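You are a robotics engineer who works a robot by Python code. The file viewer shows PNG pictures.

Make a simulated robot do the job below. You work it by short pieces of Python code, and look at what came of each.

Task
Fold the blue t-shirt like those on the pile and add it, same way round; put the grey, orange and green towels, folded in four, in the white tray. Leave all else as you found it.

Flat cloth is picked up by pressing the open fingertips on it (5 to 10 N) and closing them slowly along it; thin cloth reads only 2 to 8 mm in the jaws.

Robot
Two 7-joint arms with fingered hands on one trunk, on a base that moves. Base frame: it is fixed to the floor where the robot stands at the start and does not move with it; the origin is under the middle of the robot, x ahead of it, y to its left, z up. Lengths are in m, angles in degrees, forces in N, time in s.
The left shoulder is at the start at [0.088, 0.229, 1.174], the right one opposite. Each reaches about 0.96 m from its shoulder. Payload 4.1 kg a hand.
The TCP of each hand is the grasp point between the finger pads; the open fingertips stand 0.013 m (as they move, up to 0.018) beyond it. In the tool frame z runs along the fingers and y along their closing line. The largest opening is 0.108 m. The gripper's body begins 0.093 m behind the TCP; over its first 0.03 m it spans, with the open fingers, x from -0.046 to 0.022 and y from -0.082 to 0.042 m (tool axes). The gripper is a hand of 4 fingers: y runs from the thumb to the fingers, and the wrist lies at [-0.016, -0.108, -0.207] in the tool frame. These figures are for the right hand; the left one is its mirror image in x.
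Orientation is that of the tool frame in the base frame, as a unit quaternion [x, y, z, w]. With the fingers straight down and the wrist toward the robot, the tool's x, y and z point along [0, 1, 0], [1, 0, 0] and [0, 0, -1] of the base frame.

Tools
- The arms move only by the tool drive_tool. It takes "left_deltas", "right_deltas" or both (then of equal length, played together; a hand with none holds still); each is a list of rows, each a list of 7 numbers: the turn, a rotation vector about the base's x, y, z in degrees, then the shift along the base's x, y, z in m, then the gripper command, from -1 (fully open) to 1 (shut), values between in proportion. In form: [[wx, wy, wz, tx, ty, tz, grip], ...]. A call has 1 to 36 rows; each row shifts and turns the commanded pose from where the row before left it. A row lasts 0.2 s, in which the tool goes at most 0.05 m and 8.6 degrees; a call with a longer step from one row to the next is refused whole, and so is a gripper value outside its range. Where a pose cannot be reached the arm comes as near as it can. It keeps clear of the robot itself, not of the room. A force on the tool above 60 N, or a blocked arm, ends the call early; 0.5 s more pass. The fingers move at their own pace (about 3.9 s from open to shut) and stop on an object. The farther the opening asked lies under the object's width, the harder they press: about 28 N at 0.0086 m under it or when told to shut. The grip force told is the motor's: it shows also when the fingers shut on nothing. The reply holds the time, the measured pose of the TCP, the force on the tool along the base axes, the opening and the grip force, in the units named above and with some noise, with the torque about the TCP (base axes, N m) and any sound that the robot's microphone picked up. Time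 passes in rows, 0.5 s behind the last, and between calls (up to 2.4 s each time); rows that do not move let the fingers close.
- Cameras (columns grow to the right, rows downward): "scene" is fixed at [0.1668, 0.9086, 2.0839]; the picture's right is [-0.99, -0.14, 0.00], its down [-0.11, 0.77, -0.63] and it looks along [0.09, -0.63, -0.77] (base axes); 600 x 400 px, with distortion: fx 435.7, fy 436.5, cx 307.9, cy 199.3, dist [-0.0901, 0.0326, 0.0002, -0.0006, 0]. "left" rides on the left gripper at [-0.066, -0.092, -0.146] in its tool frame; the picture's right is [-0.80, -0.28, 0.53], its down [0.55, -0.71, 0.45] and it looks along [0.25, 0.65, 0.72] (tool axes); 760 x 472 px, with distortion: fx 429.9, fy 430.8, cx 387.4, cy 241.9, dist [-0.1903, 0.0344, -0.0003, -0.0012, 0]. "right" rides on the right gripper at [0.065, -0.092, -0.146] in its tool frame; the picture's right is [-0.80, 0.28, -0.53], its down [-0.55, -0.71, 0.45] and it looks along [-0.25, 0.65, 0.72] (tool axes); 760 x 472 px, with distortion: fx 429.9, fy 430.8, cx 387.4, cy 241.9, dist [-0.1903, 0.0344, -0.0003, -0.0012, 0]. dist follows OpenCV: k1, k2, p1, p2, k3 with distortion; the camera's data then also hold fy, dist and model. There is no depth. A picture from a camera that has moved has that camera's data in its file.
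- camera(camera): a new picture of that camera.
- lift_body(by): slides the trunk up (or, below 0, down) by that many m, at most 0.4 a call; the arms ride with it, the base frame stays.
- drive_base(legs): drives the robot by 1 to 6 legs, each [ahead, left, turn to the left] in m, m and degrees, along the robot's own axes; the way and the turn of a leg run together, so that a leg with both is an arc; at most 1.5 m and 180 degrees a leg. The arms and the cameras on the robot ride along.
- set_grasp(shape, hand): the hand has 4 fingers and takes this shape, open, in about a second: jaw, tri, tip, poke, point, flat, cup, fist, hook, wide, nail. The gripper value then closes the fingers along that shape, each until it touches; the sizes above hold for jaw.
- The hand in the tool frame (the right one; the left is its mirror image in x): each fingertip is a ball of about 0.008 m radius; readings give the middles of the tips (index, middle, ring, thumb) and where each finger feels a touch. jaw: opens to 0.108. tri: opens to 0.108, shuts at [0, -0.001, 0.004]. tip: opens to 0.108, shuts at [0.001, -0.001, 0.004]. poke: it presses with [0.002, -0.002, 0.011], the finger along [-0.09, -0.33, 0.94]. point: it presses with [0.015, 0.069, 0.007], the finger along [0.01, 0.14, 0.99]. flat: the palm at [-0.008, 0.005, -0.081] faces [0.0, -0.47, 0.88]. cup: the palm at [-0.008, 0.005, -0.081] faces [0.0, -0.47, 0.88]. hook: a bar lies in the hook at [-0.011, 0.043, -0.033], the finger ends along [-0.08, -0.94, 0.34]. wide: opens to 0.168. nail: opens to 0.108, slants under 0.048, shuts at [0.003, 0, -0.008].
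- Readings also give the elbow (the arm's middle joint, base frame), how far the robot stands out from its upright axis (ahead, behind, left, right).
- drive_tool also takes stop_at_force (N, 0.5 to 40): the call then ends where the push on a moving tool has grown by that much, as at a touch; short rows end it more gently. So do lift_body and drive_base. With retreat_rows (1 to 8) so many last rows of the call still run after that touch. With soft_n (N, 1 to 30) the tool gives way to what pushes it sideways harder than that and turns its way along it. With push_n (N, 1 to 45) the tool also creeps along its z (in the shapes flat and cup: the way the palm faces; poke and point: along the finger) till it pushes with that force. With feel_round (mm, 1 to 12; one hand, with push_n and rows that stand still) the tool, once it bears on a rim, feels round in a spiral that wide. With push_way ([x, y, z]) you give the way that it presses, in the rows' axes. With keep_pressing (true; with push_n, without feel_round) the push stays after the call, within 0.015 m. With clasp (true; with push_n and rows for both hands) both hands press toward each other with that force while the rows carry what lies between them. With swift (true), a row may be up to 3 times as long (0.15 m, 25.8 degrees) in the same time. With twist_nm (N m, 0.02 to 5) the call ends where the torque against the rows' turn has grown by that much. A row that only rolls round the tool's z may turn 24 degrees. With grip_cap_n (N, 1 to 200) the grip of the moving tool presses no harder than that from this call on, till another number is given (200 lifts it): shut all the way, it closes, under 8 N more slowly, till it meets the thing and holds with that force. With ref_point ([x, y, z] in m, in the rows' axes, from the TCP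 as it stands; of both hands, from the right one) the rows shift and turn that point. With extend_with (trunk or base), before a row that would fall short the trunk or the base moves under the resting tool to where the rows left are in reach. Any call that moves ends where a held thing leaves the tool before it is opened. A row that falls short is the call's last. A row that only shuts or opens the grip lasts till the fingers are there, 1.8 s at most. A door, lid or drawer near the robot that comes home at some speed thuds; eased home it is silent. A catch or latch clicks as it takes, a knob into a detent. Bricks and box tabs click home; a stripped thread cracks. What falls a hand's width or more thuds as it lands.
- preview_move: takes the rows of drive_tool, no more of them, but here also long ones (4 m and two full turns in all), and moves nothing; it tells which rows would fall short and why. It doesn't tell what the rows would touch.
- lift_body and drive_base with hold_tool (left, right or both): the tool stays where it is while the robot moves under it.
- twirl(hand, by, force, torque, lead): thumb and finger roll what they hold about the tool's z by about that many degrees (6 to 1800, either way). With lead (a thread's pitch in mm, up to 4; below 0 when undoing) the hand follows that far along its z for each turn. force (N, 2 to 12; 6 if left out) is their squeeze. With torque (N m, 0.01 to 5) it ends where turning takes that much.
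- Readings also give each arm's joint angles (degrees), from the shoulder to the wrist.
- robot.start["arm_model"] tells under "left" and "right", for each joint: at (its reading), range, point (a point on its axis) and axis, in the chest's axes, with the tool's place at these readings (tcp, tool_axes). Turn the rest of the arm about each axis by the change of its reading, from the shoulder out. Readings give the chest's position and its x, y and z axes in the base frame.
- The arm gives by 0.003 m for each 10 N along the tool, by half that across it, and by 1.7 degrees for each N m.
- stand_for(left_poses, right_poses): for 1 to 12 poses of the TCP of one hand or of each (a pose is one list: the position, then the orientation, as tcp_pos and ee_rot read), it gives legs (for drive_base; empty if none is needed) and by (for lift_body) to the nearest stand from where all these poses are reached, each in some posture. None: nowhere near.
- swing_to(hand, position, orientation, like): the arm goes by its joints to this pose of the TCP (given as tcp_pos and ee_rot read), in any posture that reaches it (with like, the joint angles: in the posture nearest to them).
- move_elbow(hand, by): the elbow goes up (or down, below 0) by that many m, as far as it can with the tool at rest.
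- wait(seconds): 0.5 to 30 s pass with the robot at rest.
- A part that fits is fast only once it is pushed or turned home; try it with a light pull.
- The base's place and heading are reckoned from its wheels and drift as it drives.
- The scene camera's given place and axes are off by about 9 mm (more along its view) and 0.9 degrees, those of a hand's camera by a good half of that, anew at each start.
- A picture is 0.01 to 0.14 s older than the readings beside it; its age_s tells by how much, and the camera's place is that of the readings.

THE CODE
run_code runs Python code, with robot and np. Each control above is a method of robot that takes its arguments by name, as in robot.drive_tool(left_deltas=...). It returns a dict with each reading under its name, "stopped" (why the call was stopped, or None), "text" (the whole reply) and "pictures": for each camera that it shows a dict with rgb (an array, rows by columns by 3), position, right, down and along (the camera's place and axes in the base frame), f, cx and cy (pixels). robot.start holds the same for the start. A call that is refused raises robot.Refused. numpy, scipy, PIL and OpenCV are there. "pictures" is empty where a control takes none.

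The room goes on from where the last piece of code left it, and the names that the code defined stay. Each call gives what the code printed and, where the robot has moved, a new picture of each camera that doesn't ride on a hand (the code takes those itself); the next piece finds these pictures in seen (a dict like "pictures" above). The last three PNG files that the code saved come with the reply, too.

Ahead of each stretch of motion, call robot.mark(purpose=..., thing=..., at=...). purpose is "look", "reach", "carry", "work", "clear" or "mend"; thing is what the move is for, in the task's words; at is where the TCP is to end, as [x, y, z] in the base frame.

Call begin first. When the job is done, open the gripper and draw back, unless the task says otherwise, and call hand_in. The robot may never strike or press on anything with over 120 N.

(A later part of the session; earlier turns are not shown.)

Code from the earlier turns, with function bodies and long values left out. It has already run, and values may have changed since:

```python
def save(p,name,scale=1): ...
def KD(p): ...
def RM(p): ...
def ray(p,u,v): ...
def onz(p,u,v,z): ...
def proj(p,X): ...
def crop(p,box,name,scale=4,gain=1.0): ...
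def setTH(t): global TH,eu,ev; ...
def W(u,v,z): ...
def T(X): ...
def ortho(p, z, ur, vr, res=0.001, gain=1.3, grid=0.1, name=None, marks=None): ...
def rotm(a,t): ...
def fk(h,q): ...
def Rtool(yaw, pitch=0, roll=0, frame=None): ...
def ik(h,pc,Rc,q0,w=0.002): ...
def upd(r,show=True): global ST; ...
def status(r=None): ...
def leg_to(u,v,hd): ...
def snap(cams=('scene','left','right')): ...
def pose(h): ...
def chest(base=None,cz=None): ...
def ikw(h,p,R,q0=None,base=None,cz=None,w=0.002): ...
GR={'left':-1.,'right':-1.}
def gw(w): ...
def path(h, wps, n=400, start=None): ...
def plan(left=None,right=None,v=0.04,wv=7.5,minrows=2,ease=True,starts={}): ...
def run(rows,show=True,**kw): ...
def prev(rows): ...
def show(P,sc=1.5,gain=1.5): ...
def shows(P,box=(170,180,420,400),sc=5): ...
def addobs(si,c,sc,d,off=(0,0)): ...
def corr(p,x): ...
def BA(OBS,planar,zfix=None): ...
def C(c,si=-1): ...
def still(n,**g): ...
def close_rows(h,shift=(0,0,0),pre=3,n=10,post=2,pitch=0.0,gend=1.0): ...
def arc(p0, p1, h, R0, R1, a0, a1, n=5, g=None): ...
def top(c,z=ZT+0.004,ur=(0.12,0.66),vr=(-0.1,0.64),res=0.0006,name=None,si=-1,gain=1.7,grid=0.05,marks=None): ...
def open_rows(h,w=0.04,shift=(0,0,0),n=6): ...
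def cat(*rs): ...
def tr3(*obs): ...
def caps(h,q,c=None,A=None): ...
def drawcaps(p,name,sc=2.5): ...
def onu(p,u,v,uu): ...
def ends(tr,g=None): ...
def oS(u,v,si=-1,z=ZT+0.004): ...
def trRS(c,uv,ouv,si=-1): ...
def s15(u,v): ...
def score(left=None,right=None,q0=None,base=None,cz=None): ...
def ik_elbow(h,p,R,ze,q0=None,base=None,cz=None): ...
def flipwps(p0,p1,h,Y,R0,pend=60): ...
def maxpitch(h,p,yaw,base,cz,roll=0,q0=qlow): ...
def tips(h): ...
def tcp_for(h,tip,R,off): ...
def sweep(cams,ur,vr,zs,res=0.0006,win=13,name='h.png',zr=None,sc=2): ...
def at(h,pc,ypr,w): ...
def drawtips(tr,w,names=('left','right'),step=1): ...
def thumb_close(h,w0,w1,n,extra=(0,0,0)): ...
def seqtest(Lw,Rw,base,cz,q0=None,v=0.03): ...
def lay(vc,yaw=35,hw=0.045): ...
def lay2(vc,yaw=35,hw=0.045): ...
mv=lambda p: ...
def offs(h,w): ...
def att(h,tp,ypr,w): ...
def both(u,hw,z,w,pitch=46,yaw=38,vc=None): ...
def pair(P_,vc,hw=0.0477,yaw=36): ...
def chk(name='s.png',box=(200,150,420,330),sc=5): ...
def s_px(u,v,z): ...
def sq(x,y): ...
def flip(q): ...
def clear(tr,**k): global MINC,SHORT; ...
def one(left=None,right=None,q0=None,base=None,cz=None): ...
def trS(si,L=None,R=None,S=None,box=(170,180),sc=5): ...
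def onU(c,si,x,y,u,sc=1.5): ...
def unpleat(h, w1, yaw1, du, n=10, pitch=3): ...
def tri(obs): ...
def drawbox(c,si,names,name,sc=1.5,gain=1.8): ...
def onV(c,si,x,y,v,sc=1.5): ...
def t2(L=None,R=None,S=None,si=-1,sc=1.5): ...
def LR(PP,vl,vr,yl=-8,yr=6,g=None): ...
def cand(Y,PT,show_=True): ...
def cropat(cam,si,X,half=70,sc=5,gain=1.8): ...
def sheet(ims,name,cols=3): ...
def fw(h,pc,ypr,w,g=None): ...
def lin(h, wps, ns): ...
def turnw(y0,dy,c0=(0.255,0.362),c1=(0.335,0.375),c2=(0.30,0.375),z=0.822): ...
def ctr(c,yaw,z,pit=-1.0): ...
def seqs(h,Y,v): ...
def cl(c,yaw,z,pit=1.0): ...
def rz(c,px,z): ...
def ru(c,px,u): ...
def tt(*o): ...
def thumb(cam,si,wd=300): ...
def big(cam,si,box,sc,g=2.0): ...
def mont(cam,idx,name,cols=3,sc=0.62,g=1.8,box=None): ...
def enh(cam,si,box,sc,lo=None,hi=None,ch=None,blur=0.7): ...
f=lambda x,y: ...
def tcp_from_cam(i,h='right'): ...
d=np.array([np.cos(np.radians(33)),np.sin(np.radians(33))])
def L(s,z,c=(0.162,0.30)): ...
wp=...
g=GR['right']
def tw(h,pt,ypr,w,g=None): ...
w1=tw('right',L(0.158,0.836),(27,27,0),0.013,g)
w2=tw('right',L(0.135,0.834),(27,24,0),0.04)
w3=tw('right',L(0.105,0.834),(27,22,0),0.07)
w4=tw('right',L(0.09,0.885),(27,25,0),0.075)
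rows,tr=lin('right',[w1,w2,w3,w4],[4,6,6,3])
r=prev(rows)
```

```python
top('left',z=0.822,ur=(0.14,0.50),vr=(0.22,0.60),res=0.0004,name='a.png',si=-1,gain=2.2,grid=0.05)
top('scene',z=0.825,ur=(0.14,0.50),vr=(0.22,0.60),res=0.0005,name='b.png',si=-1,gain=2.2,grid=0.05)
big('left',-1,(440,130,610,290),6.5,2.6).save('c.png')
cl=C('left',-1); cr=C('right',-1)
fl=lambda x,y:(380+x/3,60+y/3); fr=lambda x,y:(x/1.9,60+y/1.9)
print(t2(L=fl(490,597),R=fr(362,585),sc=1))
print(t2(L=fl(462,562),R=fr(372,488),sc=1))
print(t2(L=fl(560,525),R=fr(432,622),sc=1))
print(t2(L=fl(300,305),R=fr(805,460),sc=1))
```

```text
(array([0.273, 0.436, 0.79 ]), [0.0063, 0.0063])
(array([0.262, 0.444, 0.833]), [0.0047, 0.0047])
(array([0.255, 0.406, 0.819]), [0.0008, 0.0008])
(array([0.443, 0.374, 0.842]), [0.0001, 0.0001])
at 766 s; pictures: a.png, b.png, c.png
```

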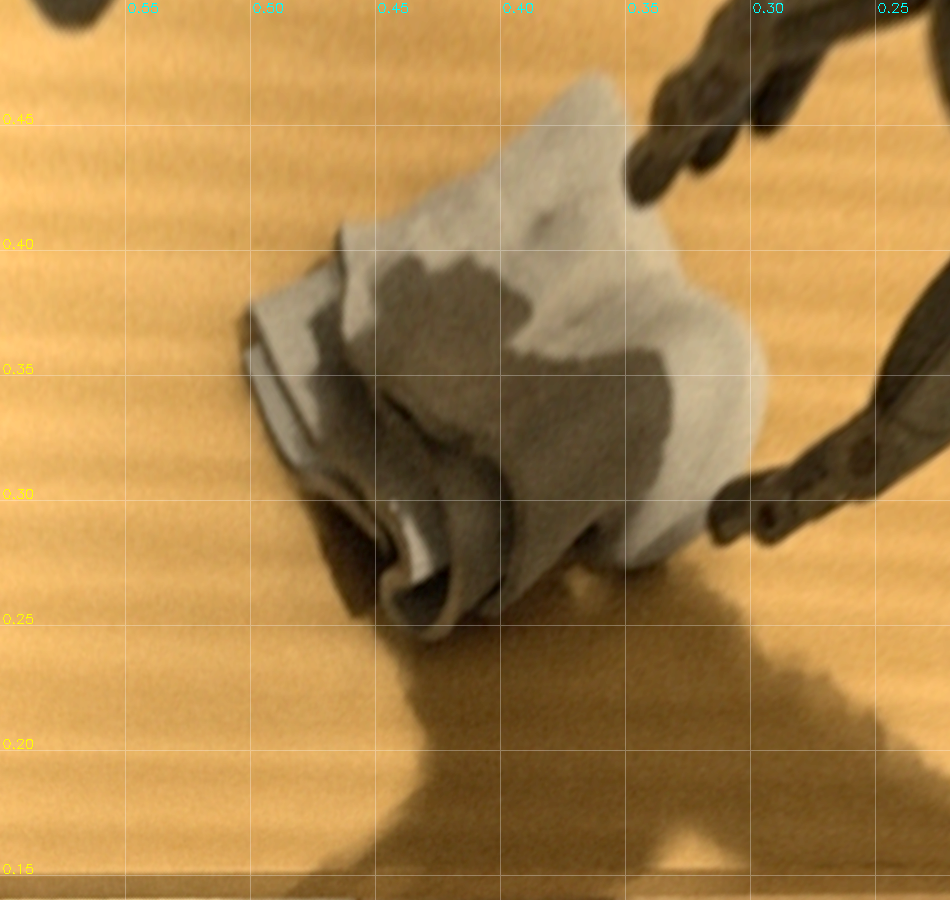

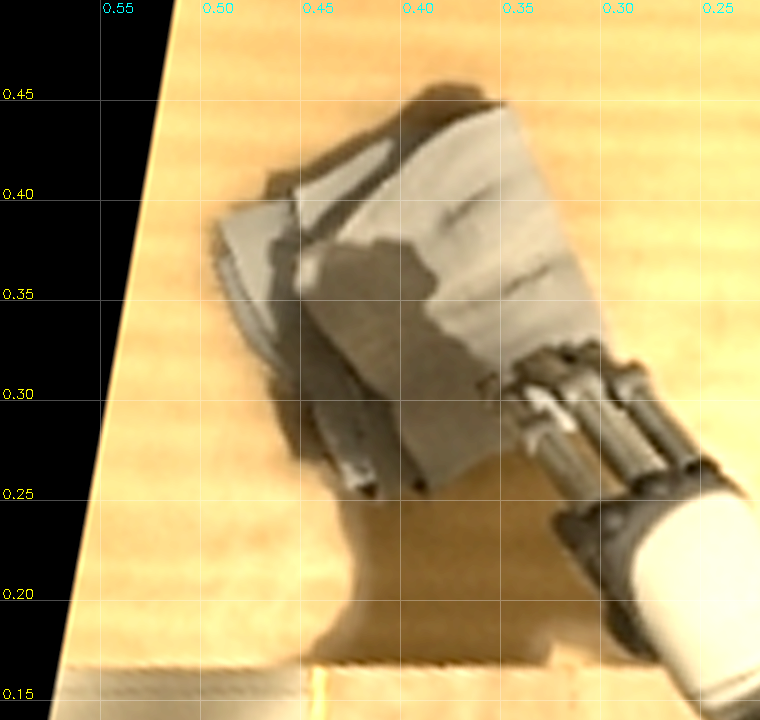

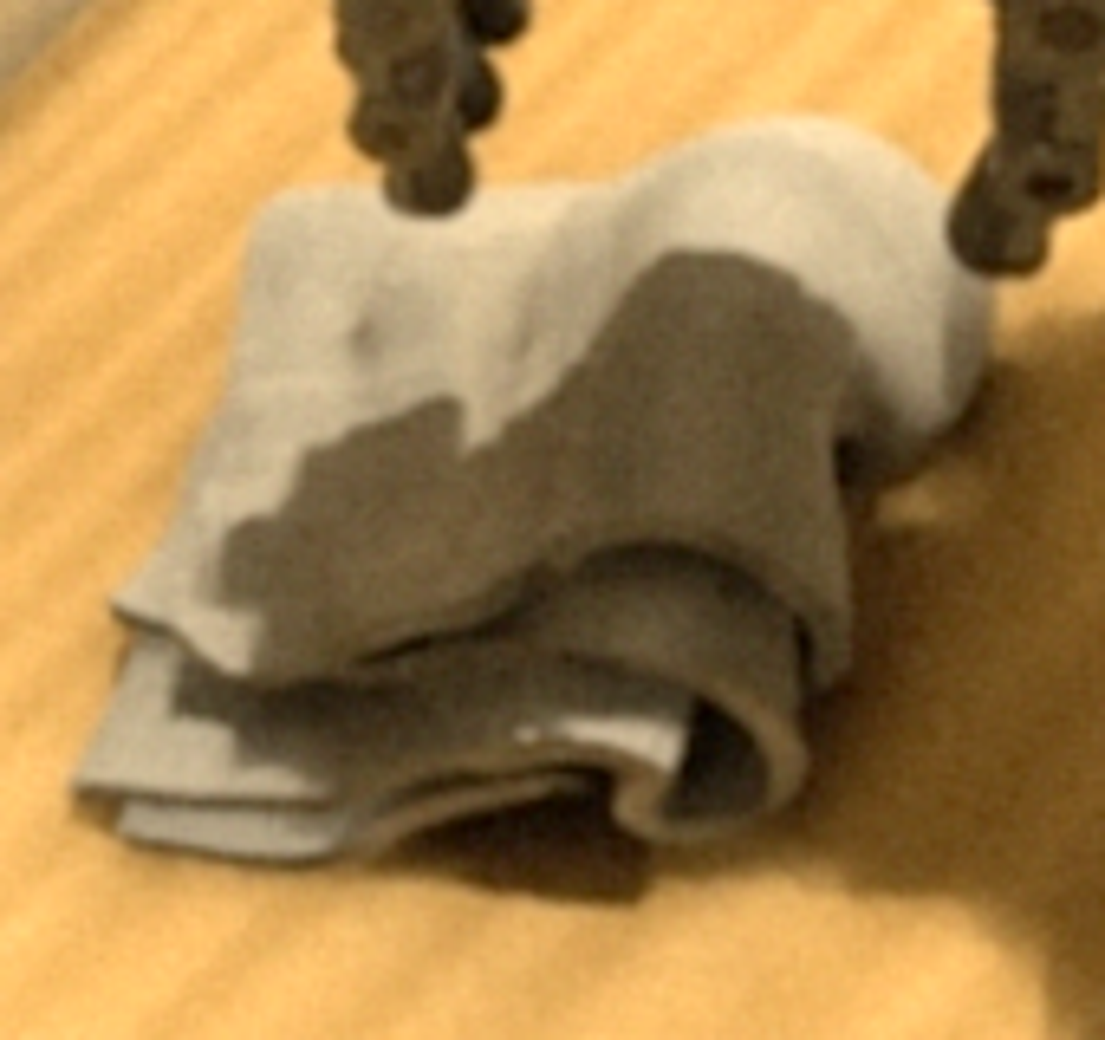

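```python
d2=np.array([np.cos(np.radians(25)),np.sin(np.radians(25))])
P0=np.array([0.372,0.392])
def Q(s,z,P=P0): return (P[0]+s*d2[0],P[1]+s*d2[1],z)
ypr=(20,12,0)
wps=[tw('right',Q(-0.05,0.90),(23,18,0),0.04),tw('right',Q(-0.005,0.868),ypr,0.018),tw('right',Q(0,0.842),ypr,0.014),tw('right',Q(0,0.8325),ypr,0.014),tw('right',Q(0.08,0.8325),ypr,0.014)]
rows,tr=lin('right',wps,[4,4,2,3,8])
clear(tr); r=prev(rows)
if MINC>0.0 and 'every row' in r['text']:
    robot.mark(purpose="mend",thing="grey towel",at=list(map(float,W(*wps[-1][0]))))
    run(rows)
    P=snap(); big('right',-1,(0,60,620,472),1.9,2.3).save('r.png')
    big('left',-1,(400,90,640,300),4.8,2.4).save('l.png')
```

```text
n 22 short {} {} {'right': array([  64.,    7.,  -33.,   35., -148.,   40., -168.])}
21 rows; every row is in reach
right fingertips at the last pose, as now bent (base frame): [[0.335, 0.585, 0.844], [0.346, 0.57, 0.844], [0.357, 0.556, 0.848], [0.273, 0.52, 0.826]]
t=770.7 stopped=None
 L uvz=[0.0908 0.5935 1.076 ] w=0.0801 gf=0.1 F=[-1.  -1.  -1.3] q=[  82   93  -70  139 -116   52 -120] elb=[-0.18  0.96  1.33]
 R uvz=[0.4571 0.4336 0.84  ] w=0.0094 gf=0.8 F=[-3.4 -1.5  6.9] q=[  70   12  -55   35 -132   35 -159] elb=[0.07 0.16 1.1 ]
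 base uv=[-0.389  0.37 ] hd=18.1 chest z=1.211
snap 195
at 771 s; pictures: scene, r.png, l.png
```

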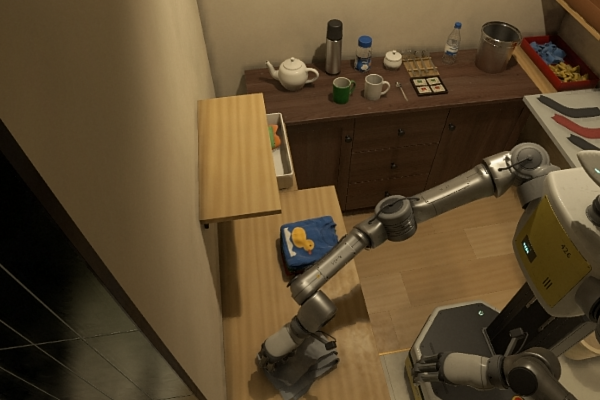

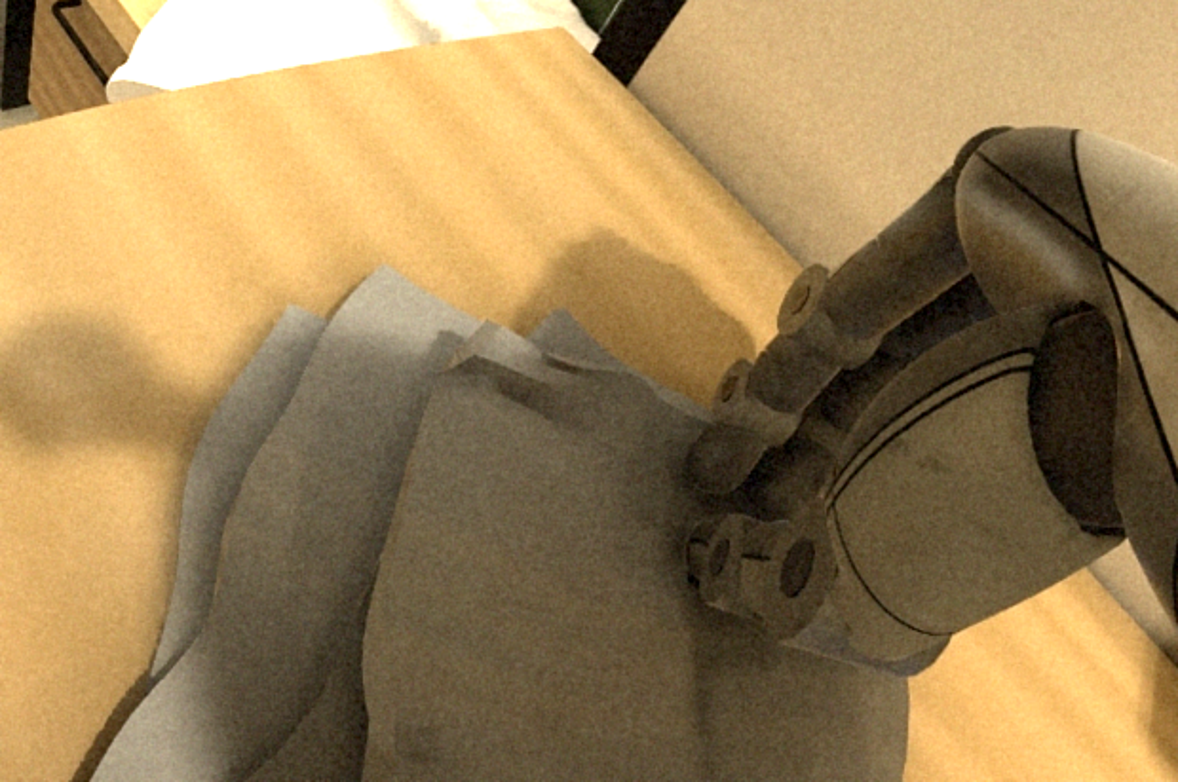

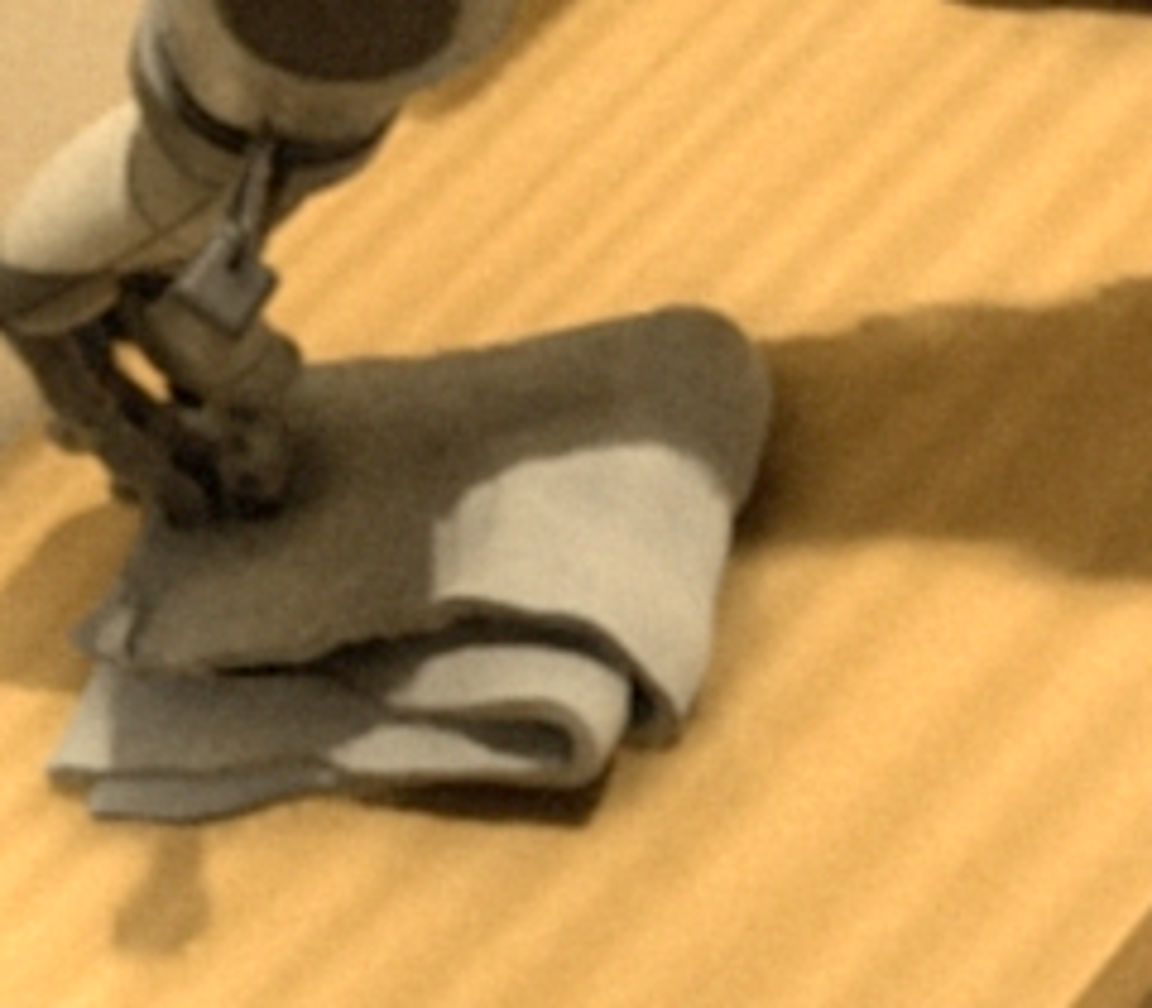

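```python
top('left',z=0.825,ur=(0.22,0.56),vr=(0.26,0.60),res=0.00035,name='a.png',si=-1,gain=2.4,grid=0.05)
top('right',z=0.825,ur=(0.30,0.56),vr=(0.34,0.60),res=0.0003,name='b.png',si=-1,gain=2.4,grid=0.05)
fl=lambda x,y:(400+x/4.8,90+y/4.8); fr=lambda x,y:(x/1.9,60+y/1.9)
print('L4',t2(L=fl(92,810),R=fr(290,305),sc=1))
print('L3',t2(L=fl(50,772),R=fr(383,266),sc=1))
print('L2',t2(L=fl(72,640),R=fr(560,310),sc=1))
print('L1',t2(L=fl(100,655),R=fr(488,321),sc=1))
```

```text
L4 (array([0.418, 0.535, 0.816]), [0.0012, 0.0012])
L3 (array([0.445, 0.535, 0.816]), [0.0008, 0.0008])
L2 (array([0.472, 0.5  , 0.825]), [0.0011, 0.0011])
L1 (array([0.438, 0.501, 0.839]), [0.0009, 0.0009])
at 771 s; pictures: a.png, b.png
```

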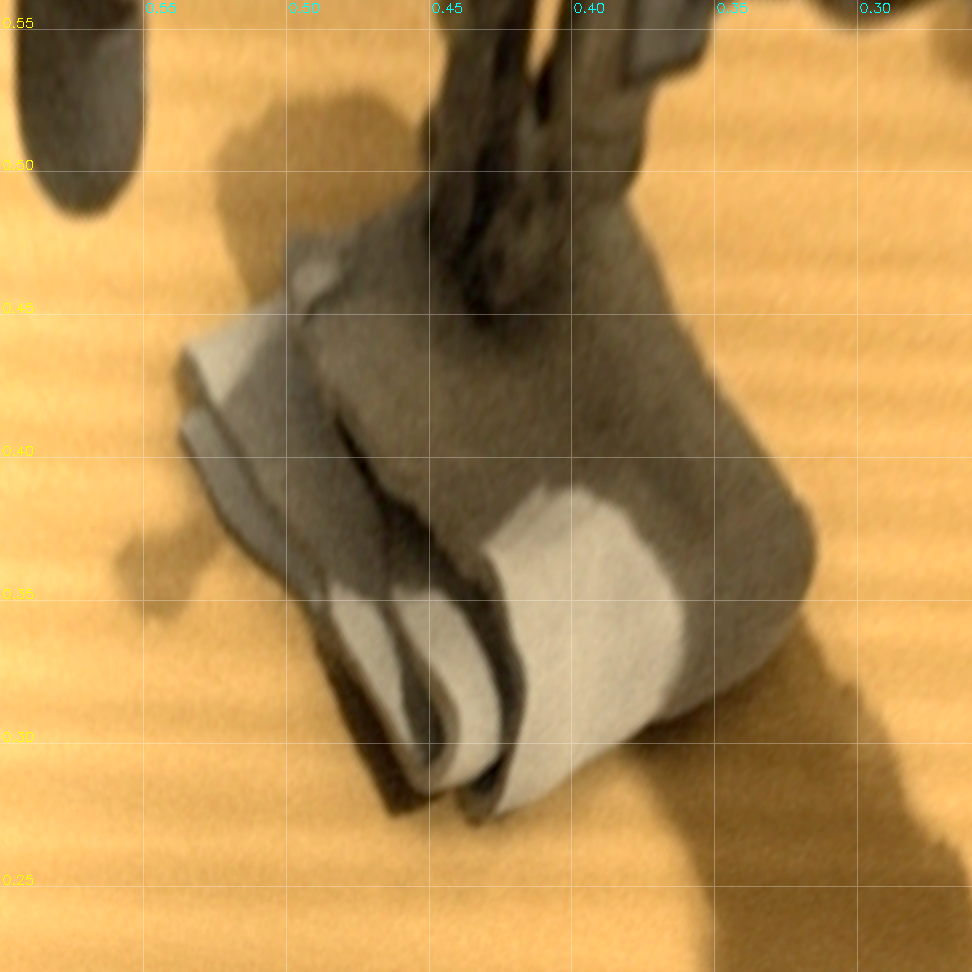

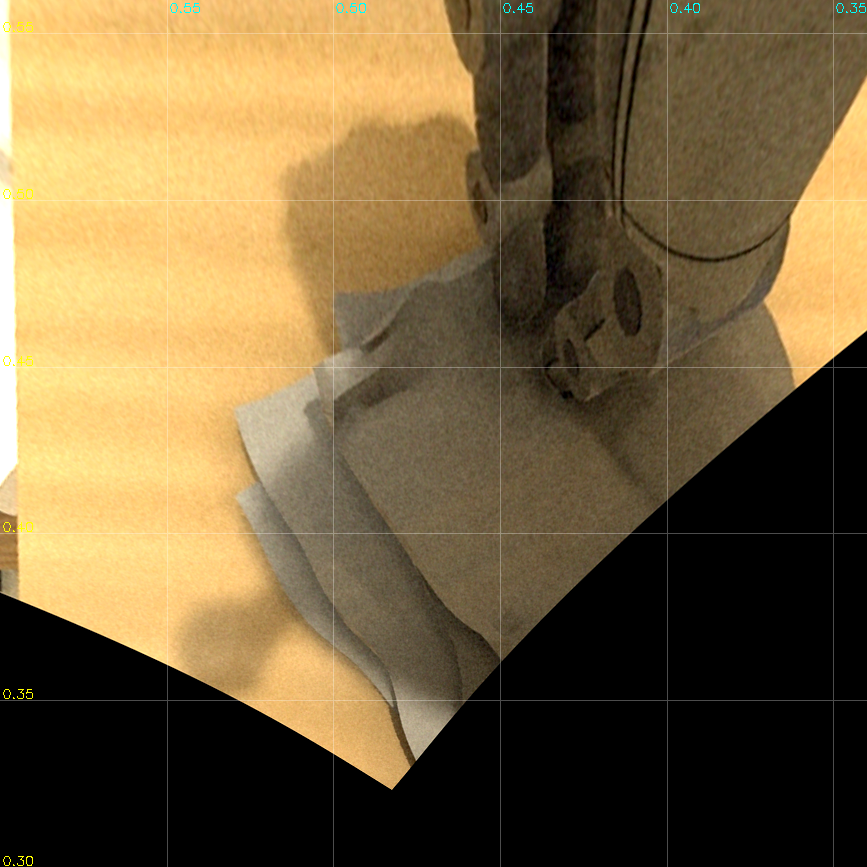

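```python
d2=np.array([np.cos(np.radians(27)),np.sin(np.radians(27))])
P1=np.array([0.336,0.397])
ypr=(26,20,0)
tp=tips('right')[3]; print(np.round(tp,3))
wps=[tw('right',(tp[0]-0.012,tp[1]-0.004,0.868),(21,14,0),0.012),tw('right',Q(0.0,0.876,P1),ypr,0.012),tw('right',Q(0.0,0.852,P1),ypr,0.012),tw('right',Q(0.008,0.8335,P1),ypr,0.012),tw('right',Q(-0.02,0.8335,P1),ypr,0.012),tw('right',Q(-0.175,0.8335,P1),(28,24,0),0.012)]
rows,tr=lin('right',wps,[2,5,2,4,3,10])
clear(tr); r=prev(rows)
if MINC>0.0 and 'every row' in r['text']:
    robot.mark(purpose="mend",thing="grey towel",at=list(map(float,W(*wps[-1][0]))))
    run(rows)
    P=snap(); big('right',-1,(0,60,620,472),1.9,2.3).save('r.png')
    big('left',-1,(480,130,760,380),4.1,2.4).save('l.png')
    print(np.round(tips('right'),4))
```

```text
[0.446 0.431 0.836]
n 27 short {} {} {'right': array([  26.,   38.,  -38.,  116., -163.,   53., -145.])}
26 rows; every row is in reach
right fingertips at the last pose, as now bent (base frame): [[0.082, 0.38, 0.841], [0.097, 0.368, 0.842], [0.105, 0.35, 0.843], [0.074, 0.36, 0.834]]
t=776.4 stopped=None
 L uvz=[0.0909 0.5931 1.0762] w=0.0801 gf=0.1 F=[-1.7 -1.  -2.3] q=[  82   93  -71  139 -116   51 -120] elb=[-0.18  0.96  1.33]
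 R uvz=[0.1895 0.325  0.8423] w=0.0086 gf=0.8 F=[2.5 3.5 3.7] q=[  28   40  -40  117 -164   53 -142] elb=[-0.12 -0.08  0.95]
 base uv=[-0.389  0.37 ] hd=18.2 chest z=1.211
snap 196
[[0.1967 0.337  0.8434]
 [0.2044 0.3219 0.8431]
 [0.2074 0.3025 0.8448]
 [0.1849 0.3233 0.8381]]
at 776 s; pictures: scene, r.png, l.png
```

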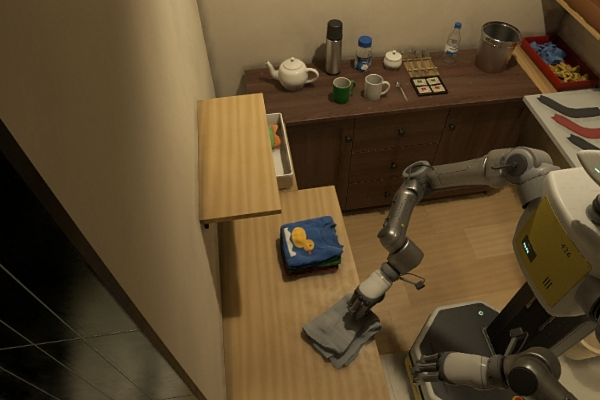

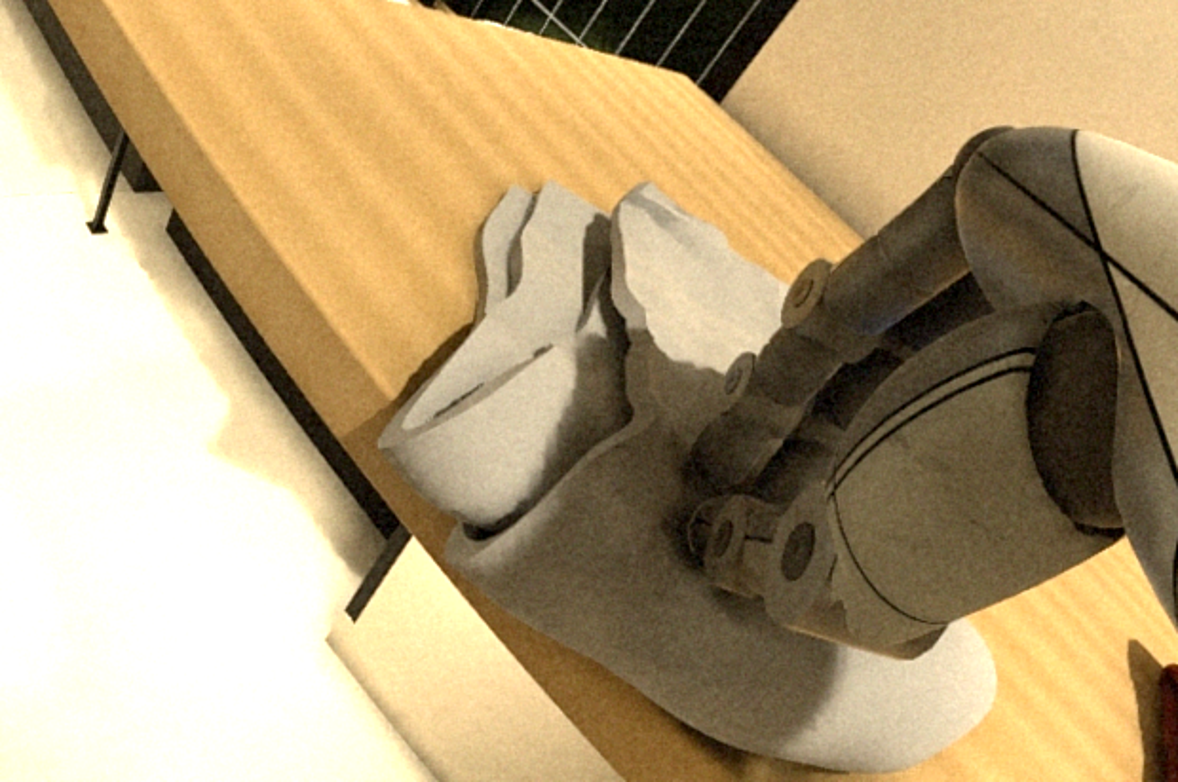

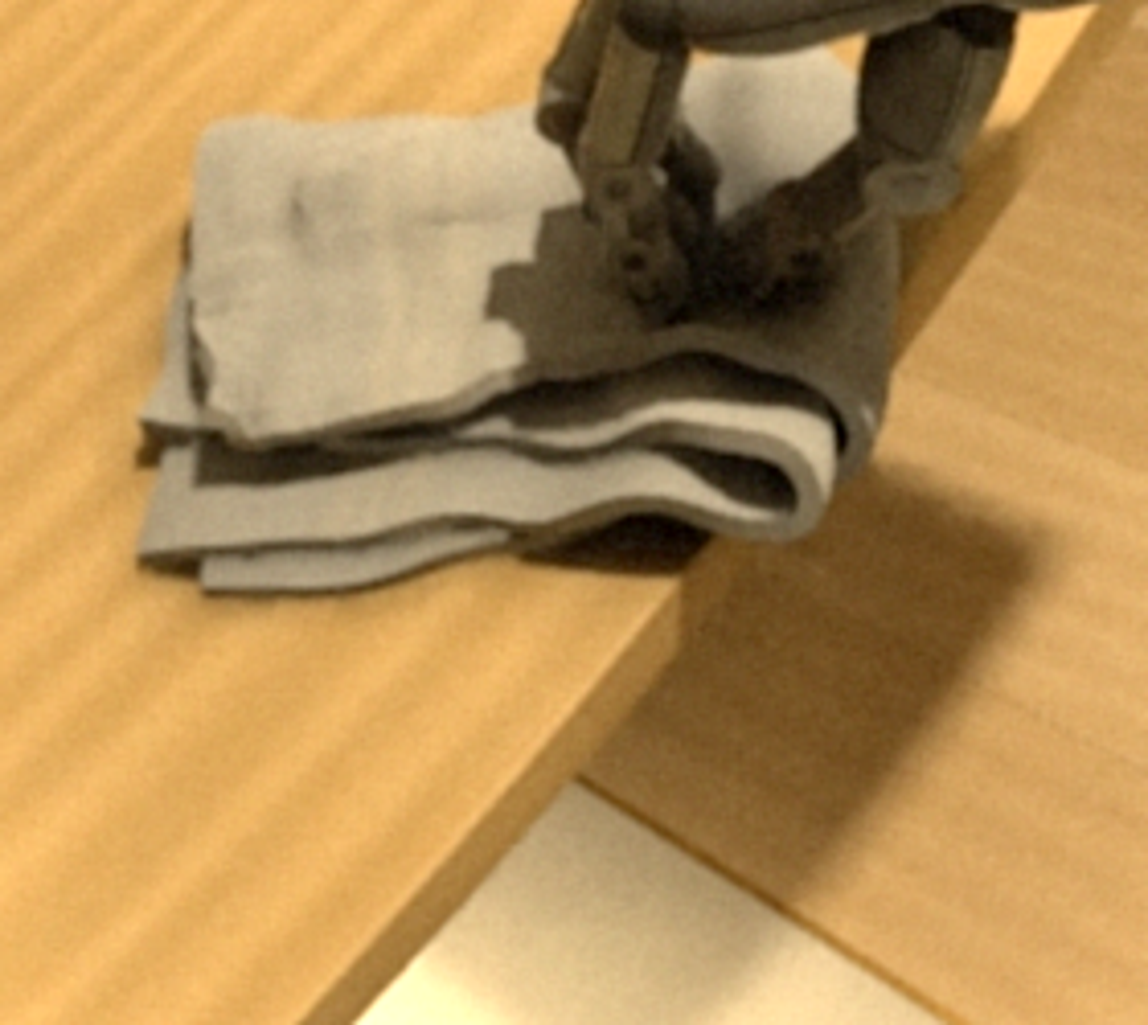

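```python
top('left',z=0.828,ur=(0.08,0.42),vr=(0.18,0.52),res=0.00035,name='a.png',si=-1,gain=2.4,grid=0.05)
top('scene',z=0.828,ur=(0.08,0.42),vr=(0.18,0.52),res=0.0005,name='b.png',si=-1,gain=2.4,grid=0.05)
fl=lambda x,y:(480+x/4.1,130+y/4.1); fr=lambda x,y:(x/1.9,60+y/1.9)
print('L4',t2(L=fl(202,588),R=fr(513,184),sc=1))
print('L3',t2(L=fl(137,555),R=fr(550,181),sc=1))
print('L2',t2(L=fl(138,415),R=fr(650,183),sc=1))
print('inner spine',t2(L=fl(812,520),R=fr(378,445),sc=1))
print('outer spine',t2(L=fl(862,440),R=fr(447,552),sc=1))
```

```text
L4 (array([0.261, 0.467, 0.817]), [0.0001, 0.0001])
L3 (array([0.286, 0.47 , 0.817]), [0.0005, 0.0005])
L2 (array([0.301, 0.441, 0.84 ]), [0.0011, 0.0011])
inner spine (array([0.13 , 0.377, 0.828]), [0.0011, 0.0011])
outer spine (array([0.131, 0.352, 0.826]), [0.003, 0.003])
at 776 s; pictures: a.png, b.png
```

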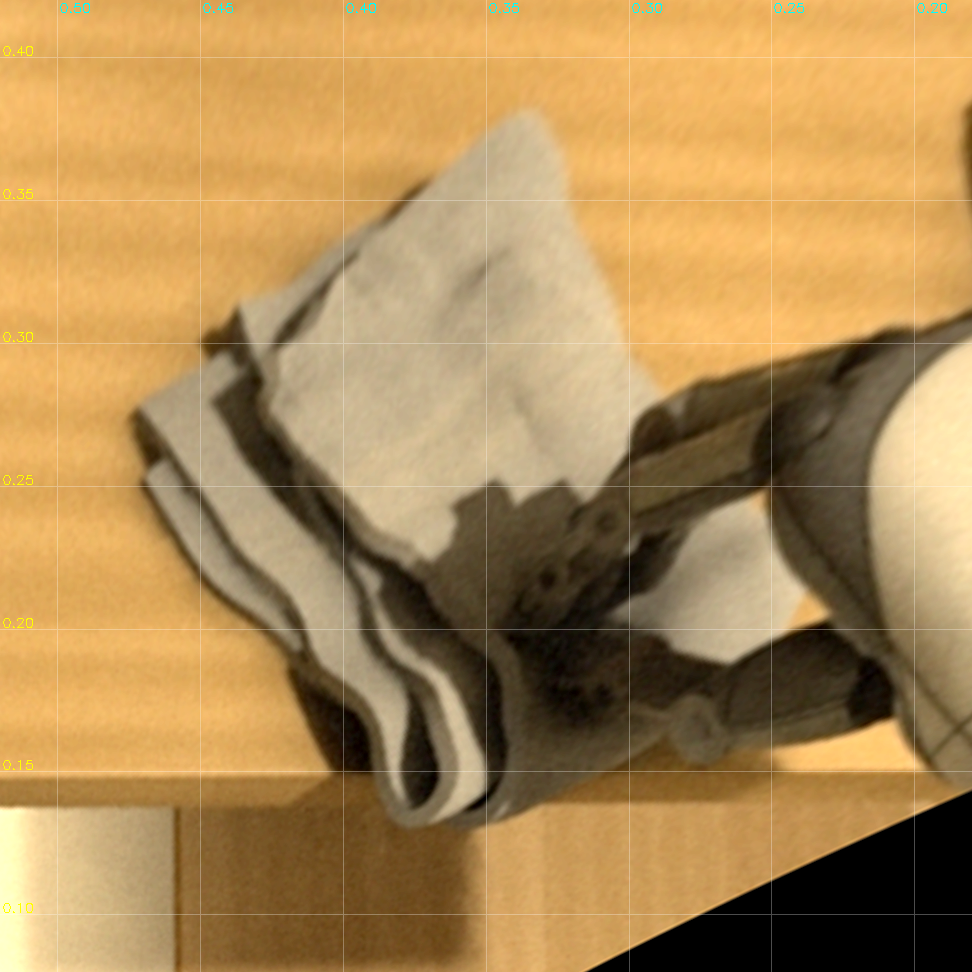

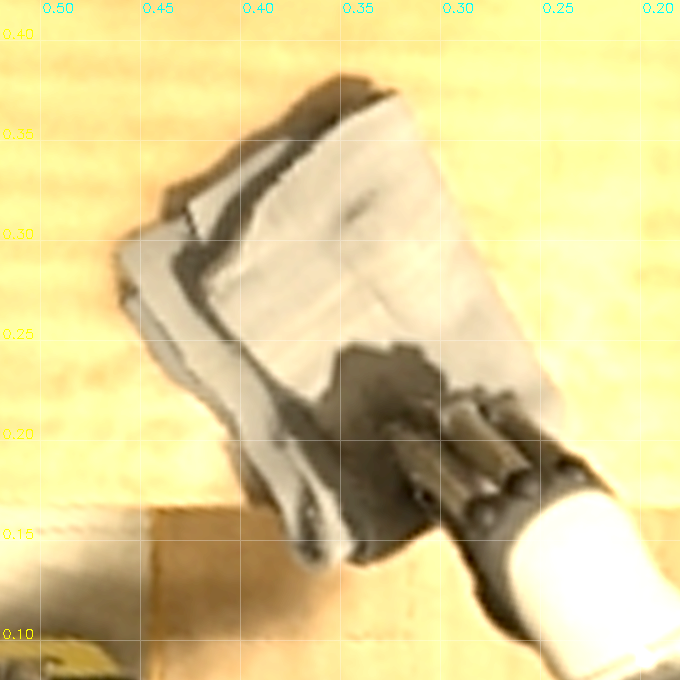

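```python
yaw=31
w1=tw('right',(0.176,0.318,0.853),(29,26,0),0.02)
w2=tw('right',(0.128,0.281,0.845),(yaw,35,0),0.078)
w3=fw('right',(0.206,0.323,0.842),(yaw,38,0),0.082)
w4=fw('right',(0.205,0.3225,0.832),(yaw,38,0),0.08)
w5=fw('right',(0.170,0.304,0.832),(yaw,39,0),0.052)
rows,tr=lin('right',[w1,w2,w3,w4,w5],[2,11,4,2,7])
clear(tr); r=prev(rows)
if MINC>0.0 and 'every row' in r['text']:
    robot.mark(purpose="mend",thing="grey towel",at=list(map(float,W(*w5[0]))))
    run(rows)
    P=snap(); big('right',-1,(60,100,620,472),2.1,2.3).save('r.png')
    big('left',-1,(480,150,760,400),4.1,2.4).save('l.png')
    print(np.round(tips('right'),4))
```

```text
n 27 short {} {('right', 'table'): ((0.034), 'palm', 19)} {'right': array([   3.,   35.,  -27.,  117., -163.,   25., -163.])}
26 rows; every row is in reach
right fingertips at the last pose, as now bent (base frame): [[0.051, 0.333, 0.817], [0.065, 0.321, 0.817], [0.074, 0.305, 0.817], [0.047, 0.317, 0.807]]
t=782.1 stopped=None
 L uvz=[0.0911 0.5932 1.076 ] w=0.0801 gf=0.1 F=[-1.9 -0.6 -1.9] q=[  82   93  -71  139 -116   51 -120] elb=[-0.18  0.96  1.33]
 R uvz=[0.1446 0.2902 0.8145] w=0.0569 gf=0.1 F=[0.7 2.5 5.5] q=[   4   36  -28  118 -165   25 -161] elb=[-0.26 -0.08  0.9 ]
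 base uv=[-0.389  0.37 ] hd=18.2 chest z=1.211
snap 197
[[0.1663 0.3142 0.8342]
 [0.1758 0.2977 0.8348]
 [0.1833 0.2812 0.8366]
 [0.1247 0.2745 0.7904]]
at 782 s; pictures: scene, r.png, l.png
```

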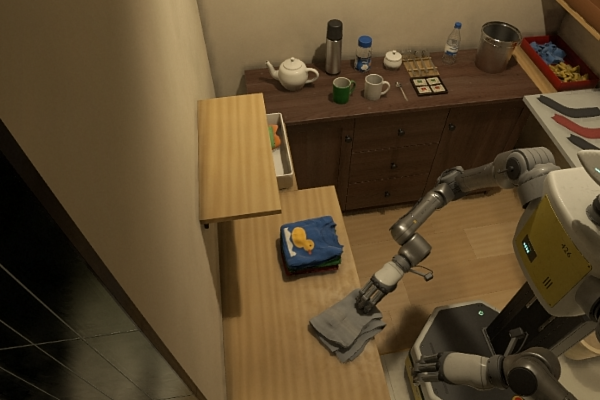

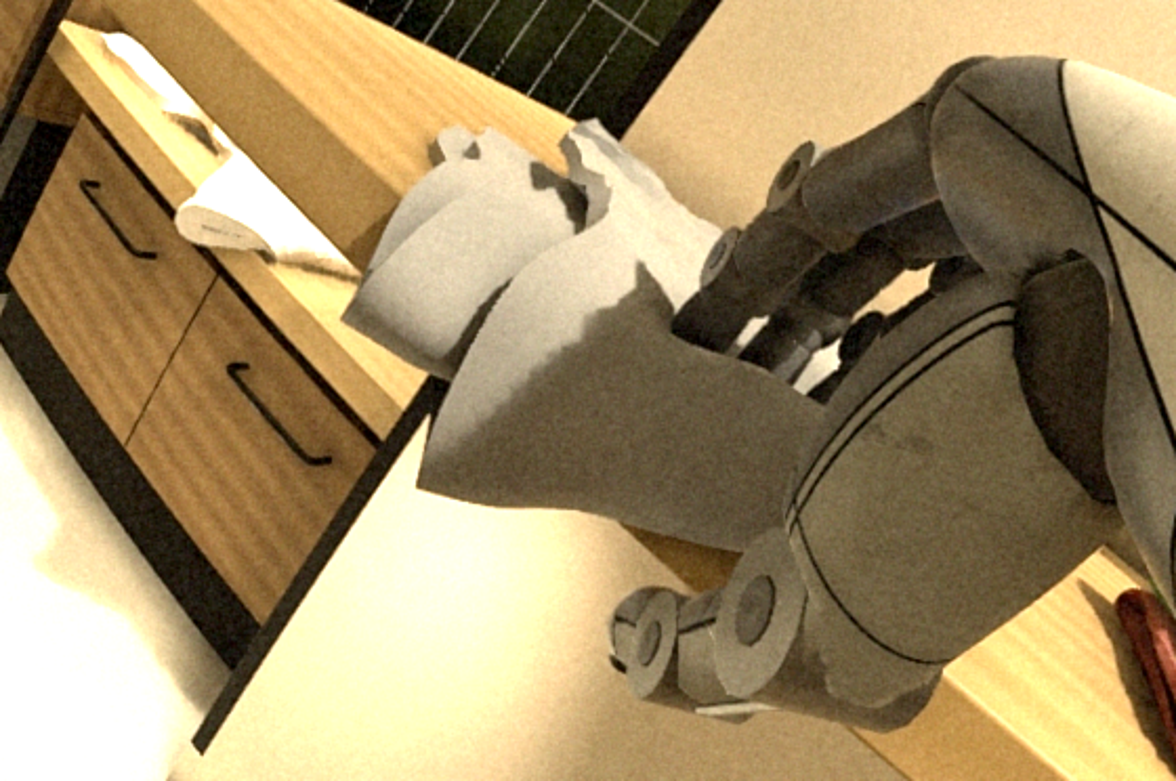

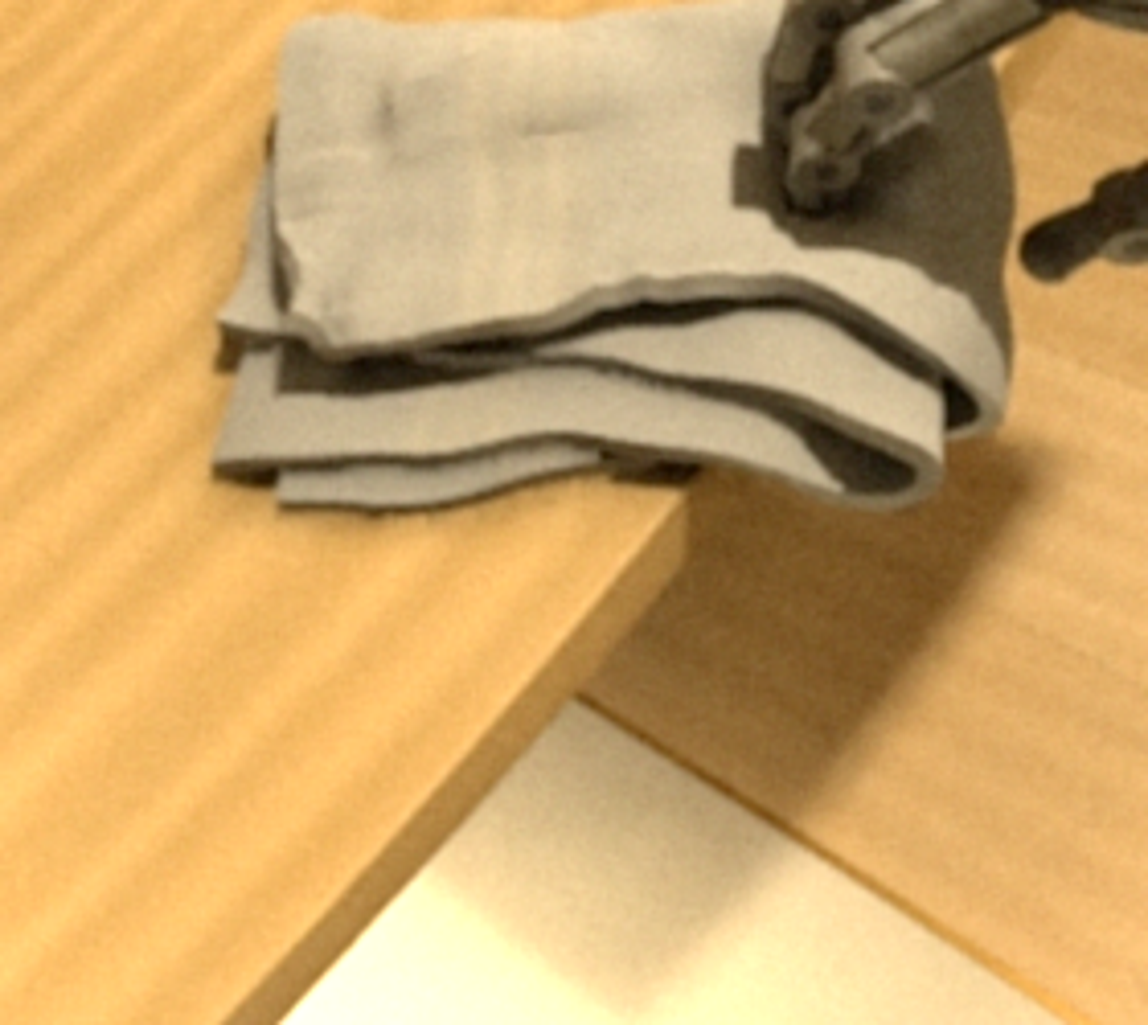

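```python
fl=lambda x,y:(480+x/4.1,150+y/4.1); fr=lambda x,y:(60+x/2.1,100+y/2.1)
A=t2(L=fl(1000,420),R=fr(418,488),sc=1); print('outer',A)
print('inner',t2(L=fl(938,485),R=fr(342,320),sc=1))
cr=C('right',-1); cl=C('left',-1)
dd=np.array([np.cos(np.radians(31)),np.sin(np.radians(31))]); nn=np.array([-dd[1],dd[0]])
tp=tips('right')
for nm,p in [('idx',tp[0]),('mid',tp[1]),('thumb',tp[3]),('outerL',A[0])]:
    print(nm,round(p[:2]@dd,4),round(p[:2]@nn,4),round(p[2],4))
for px in [fl(1013,330),fl(1012,260),fl(1013,190)]:
    for z in (0.81,0.82):
        p=rz(cl,px,z); print('L apex',z,round(p[:2]@dd,4),round(p[:2]@nn,4))
for px in [fr(570,510),fr(650,530),fr(735,550)]:
    for z in (0.805,0.815):
        p=rz(cr,px,z); print('R low',z,round(p[:2]@dd,4),round(p[:2]@nn,4))
```

```text
outer (array([0.114, 0.326, 0.784]), [0.0005, 0.0005])
inner (array([0.111, 0.358, 0.799]), [0.001, 0.001])
idx 0.3044 0.1837 0.8342
mid 0.304 0.1647 0.8348
thumb 0.2483 0.171 0.7904
outerL 0.2656 0.2207 0.784
L apex 0.81 0.2611 0.2124
L apex 0.82 0.261 0.2201
L apex 0.81 0.2606 0.1909
L apex 0.82 0.2605 0.1991
L apex 0.81 0.2594 0.1682
L apex 0.82 0.2593 0.177
R low 0.805 0.2458 0.1999
R low 0.815 0.2245 0.2061
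R low 0.805 0.2561 0.1823
R low 0.815 0.2331 0.1912
R low 0.805 0.2695 0.1595
R low 0.815 0.2445 0.172
at 782 s; pictures: none, as the robot has not moved
```

```python
def AL(a,l,z): 
    p=a*dd+l*nn; return (p[0],p[1],z)
ypr=(31,39,0)
wps=[tw('right',AL(0.246,0.174,0.782),ypr,0.078),tw('right',AL(0.252,0.178,0.772),ypr,0.094),tw('right',AL(0.275,0.182,0.774),ypr,0.094),tw('right',AL(0.275,0.182,0.806),ypr,0.066),tw('right',AL(0.272,0.182,0.824),ypr,0.042)]
rows,tr=lin('right',wps,[4,3,3,5,5])
print(AL(0.275,0.182,0))
clear(tr); r=prev(rows)
if MINC>0.0 and 'every row' in r['text']:
    robot.mark(purpose="mend",thing="grey towel",at=list(map(float,W(*wps[-1][0]))))
    run(rows)
    P=snap(); big('right',-1,(60,100,620,472),2.1,2.3).save('r.png')
    big('left',-1,(480,150,760,400),4.1,2.4).save('l.png')
    print(np.round(tips('right'),4))
```

```text
(np.float64(0.14198407805945107), np.float64(0.29763991932804934), 0)
n 21 short {} {('right', 'table'): ((0.037), 'palm', 10)} {'right': array([   6.,   32.,  -25.,  119., -161.,   31., -166.])}
20 rows; every row is in reach
right fingertips at the last pose, as now bent (base frame): [[0.069, 0.37, 0.862], [0.084, 0.358, 0.862], [0.094, 0.343, 0.865], [0.041, 0.321, 0.819]]
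t=787.3 stopped=None
 L uvz=[0.0912 0.5931 1.076 ] w=0.0801 gf=0.1 F=[-1.3  0.2 -1.7] q=[  82   93  -71  139 -116   51 -120] elb=[-0.18  0.96  1.33]
 R uvz=[0.1558 0.3087 0.8428] w=0.0419 gf=0.0 F=[1.5 1.9 0.9] q=[   6   32  -25  119 -162   32 -165] elb=[-0.25 -0.06  0.88]
 base uv=[-0.389  0.37 ] hd=18.2 chest z=1.210
snap 198
[[0.1725 0.3284 0.8573]
 [0.1829 0.3136 0.8583]
 [0.19   0.298  0.8615]
 [0.1389 0.2965 0.8219]]
at 787 s; pictures: scene, r.png, l.png
```

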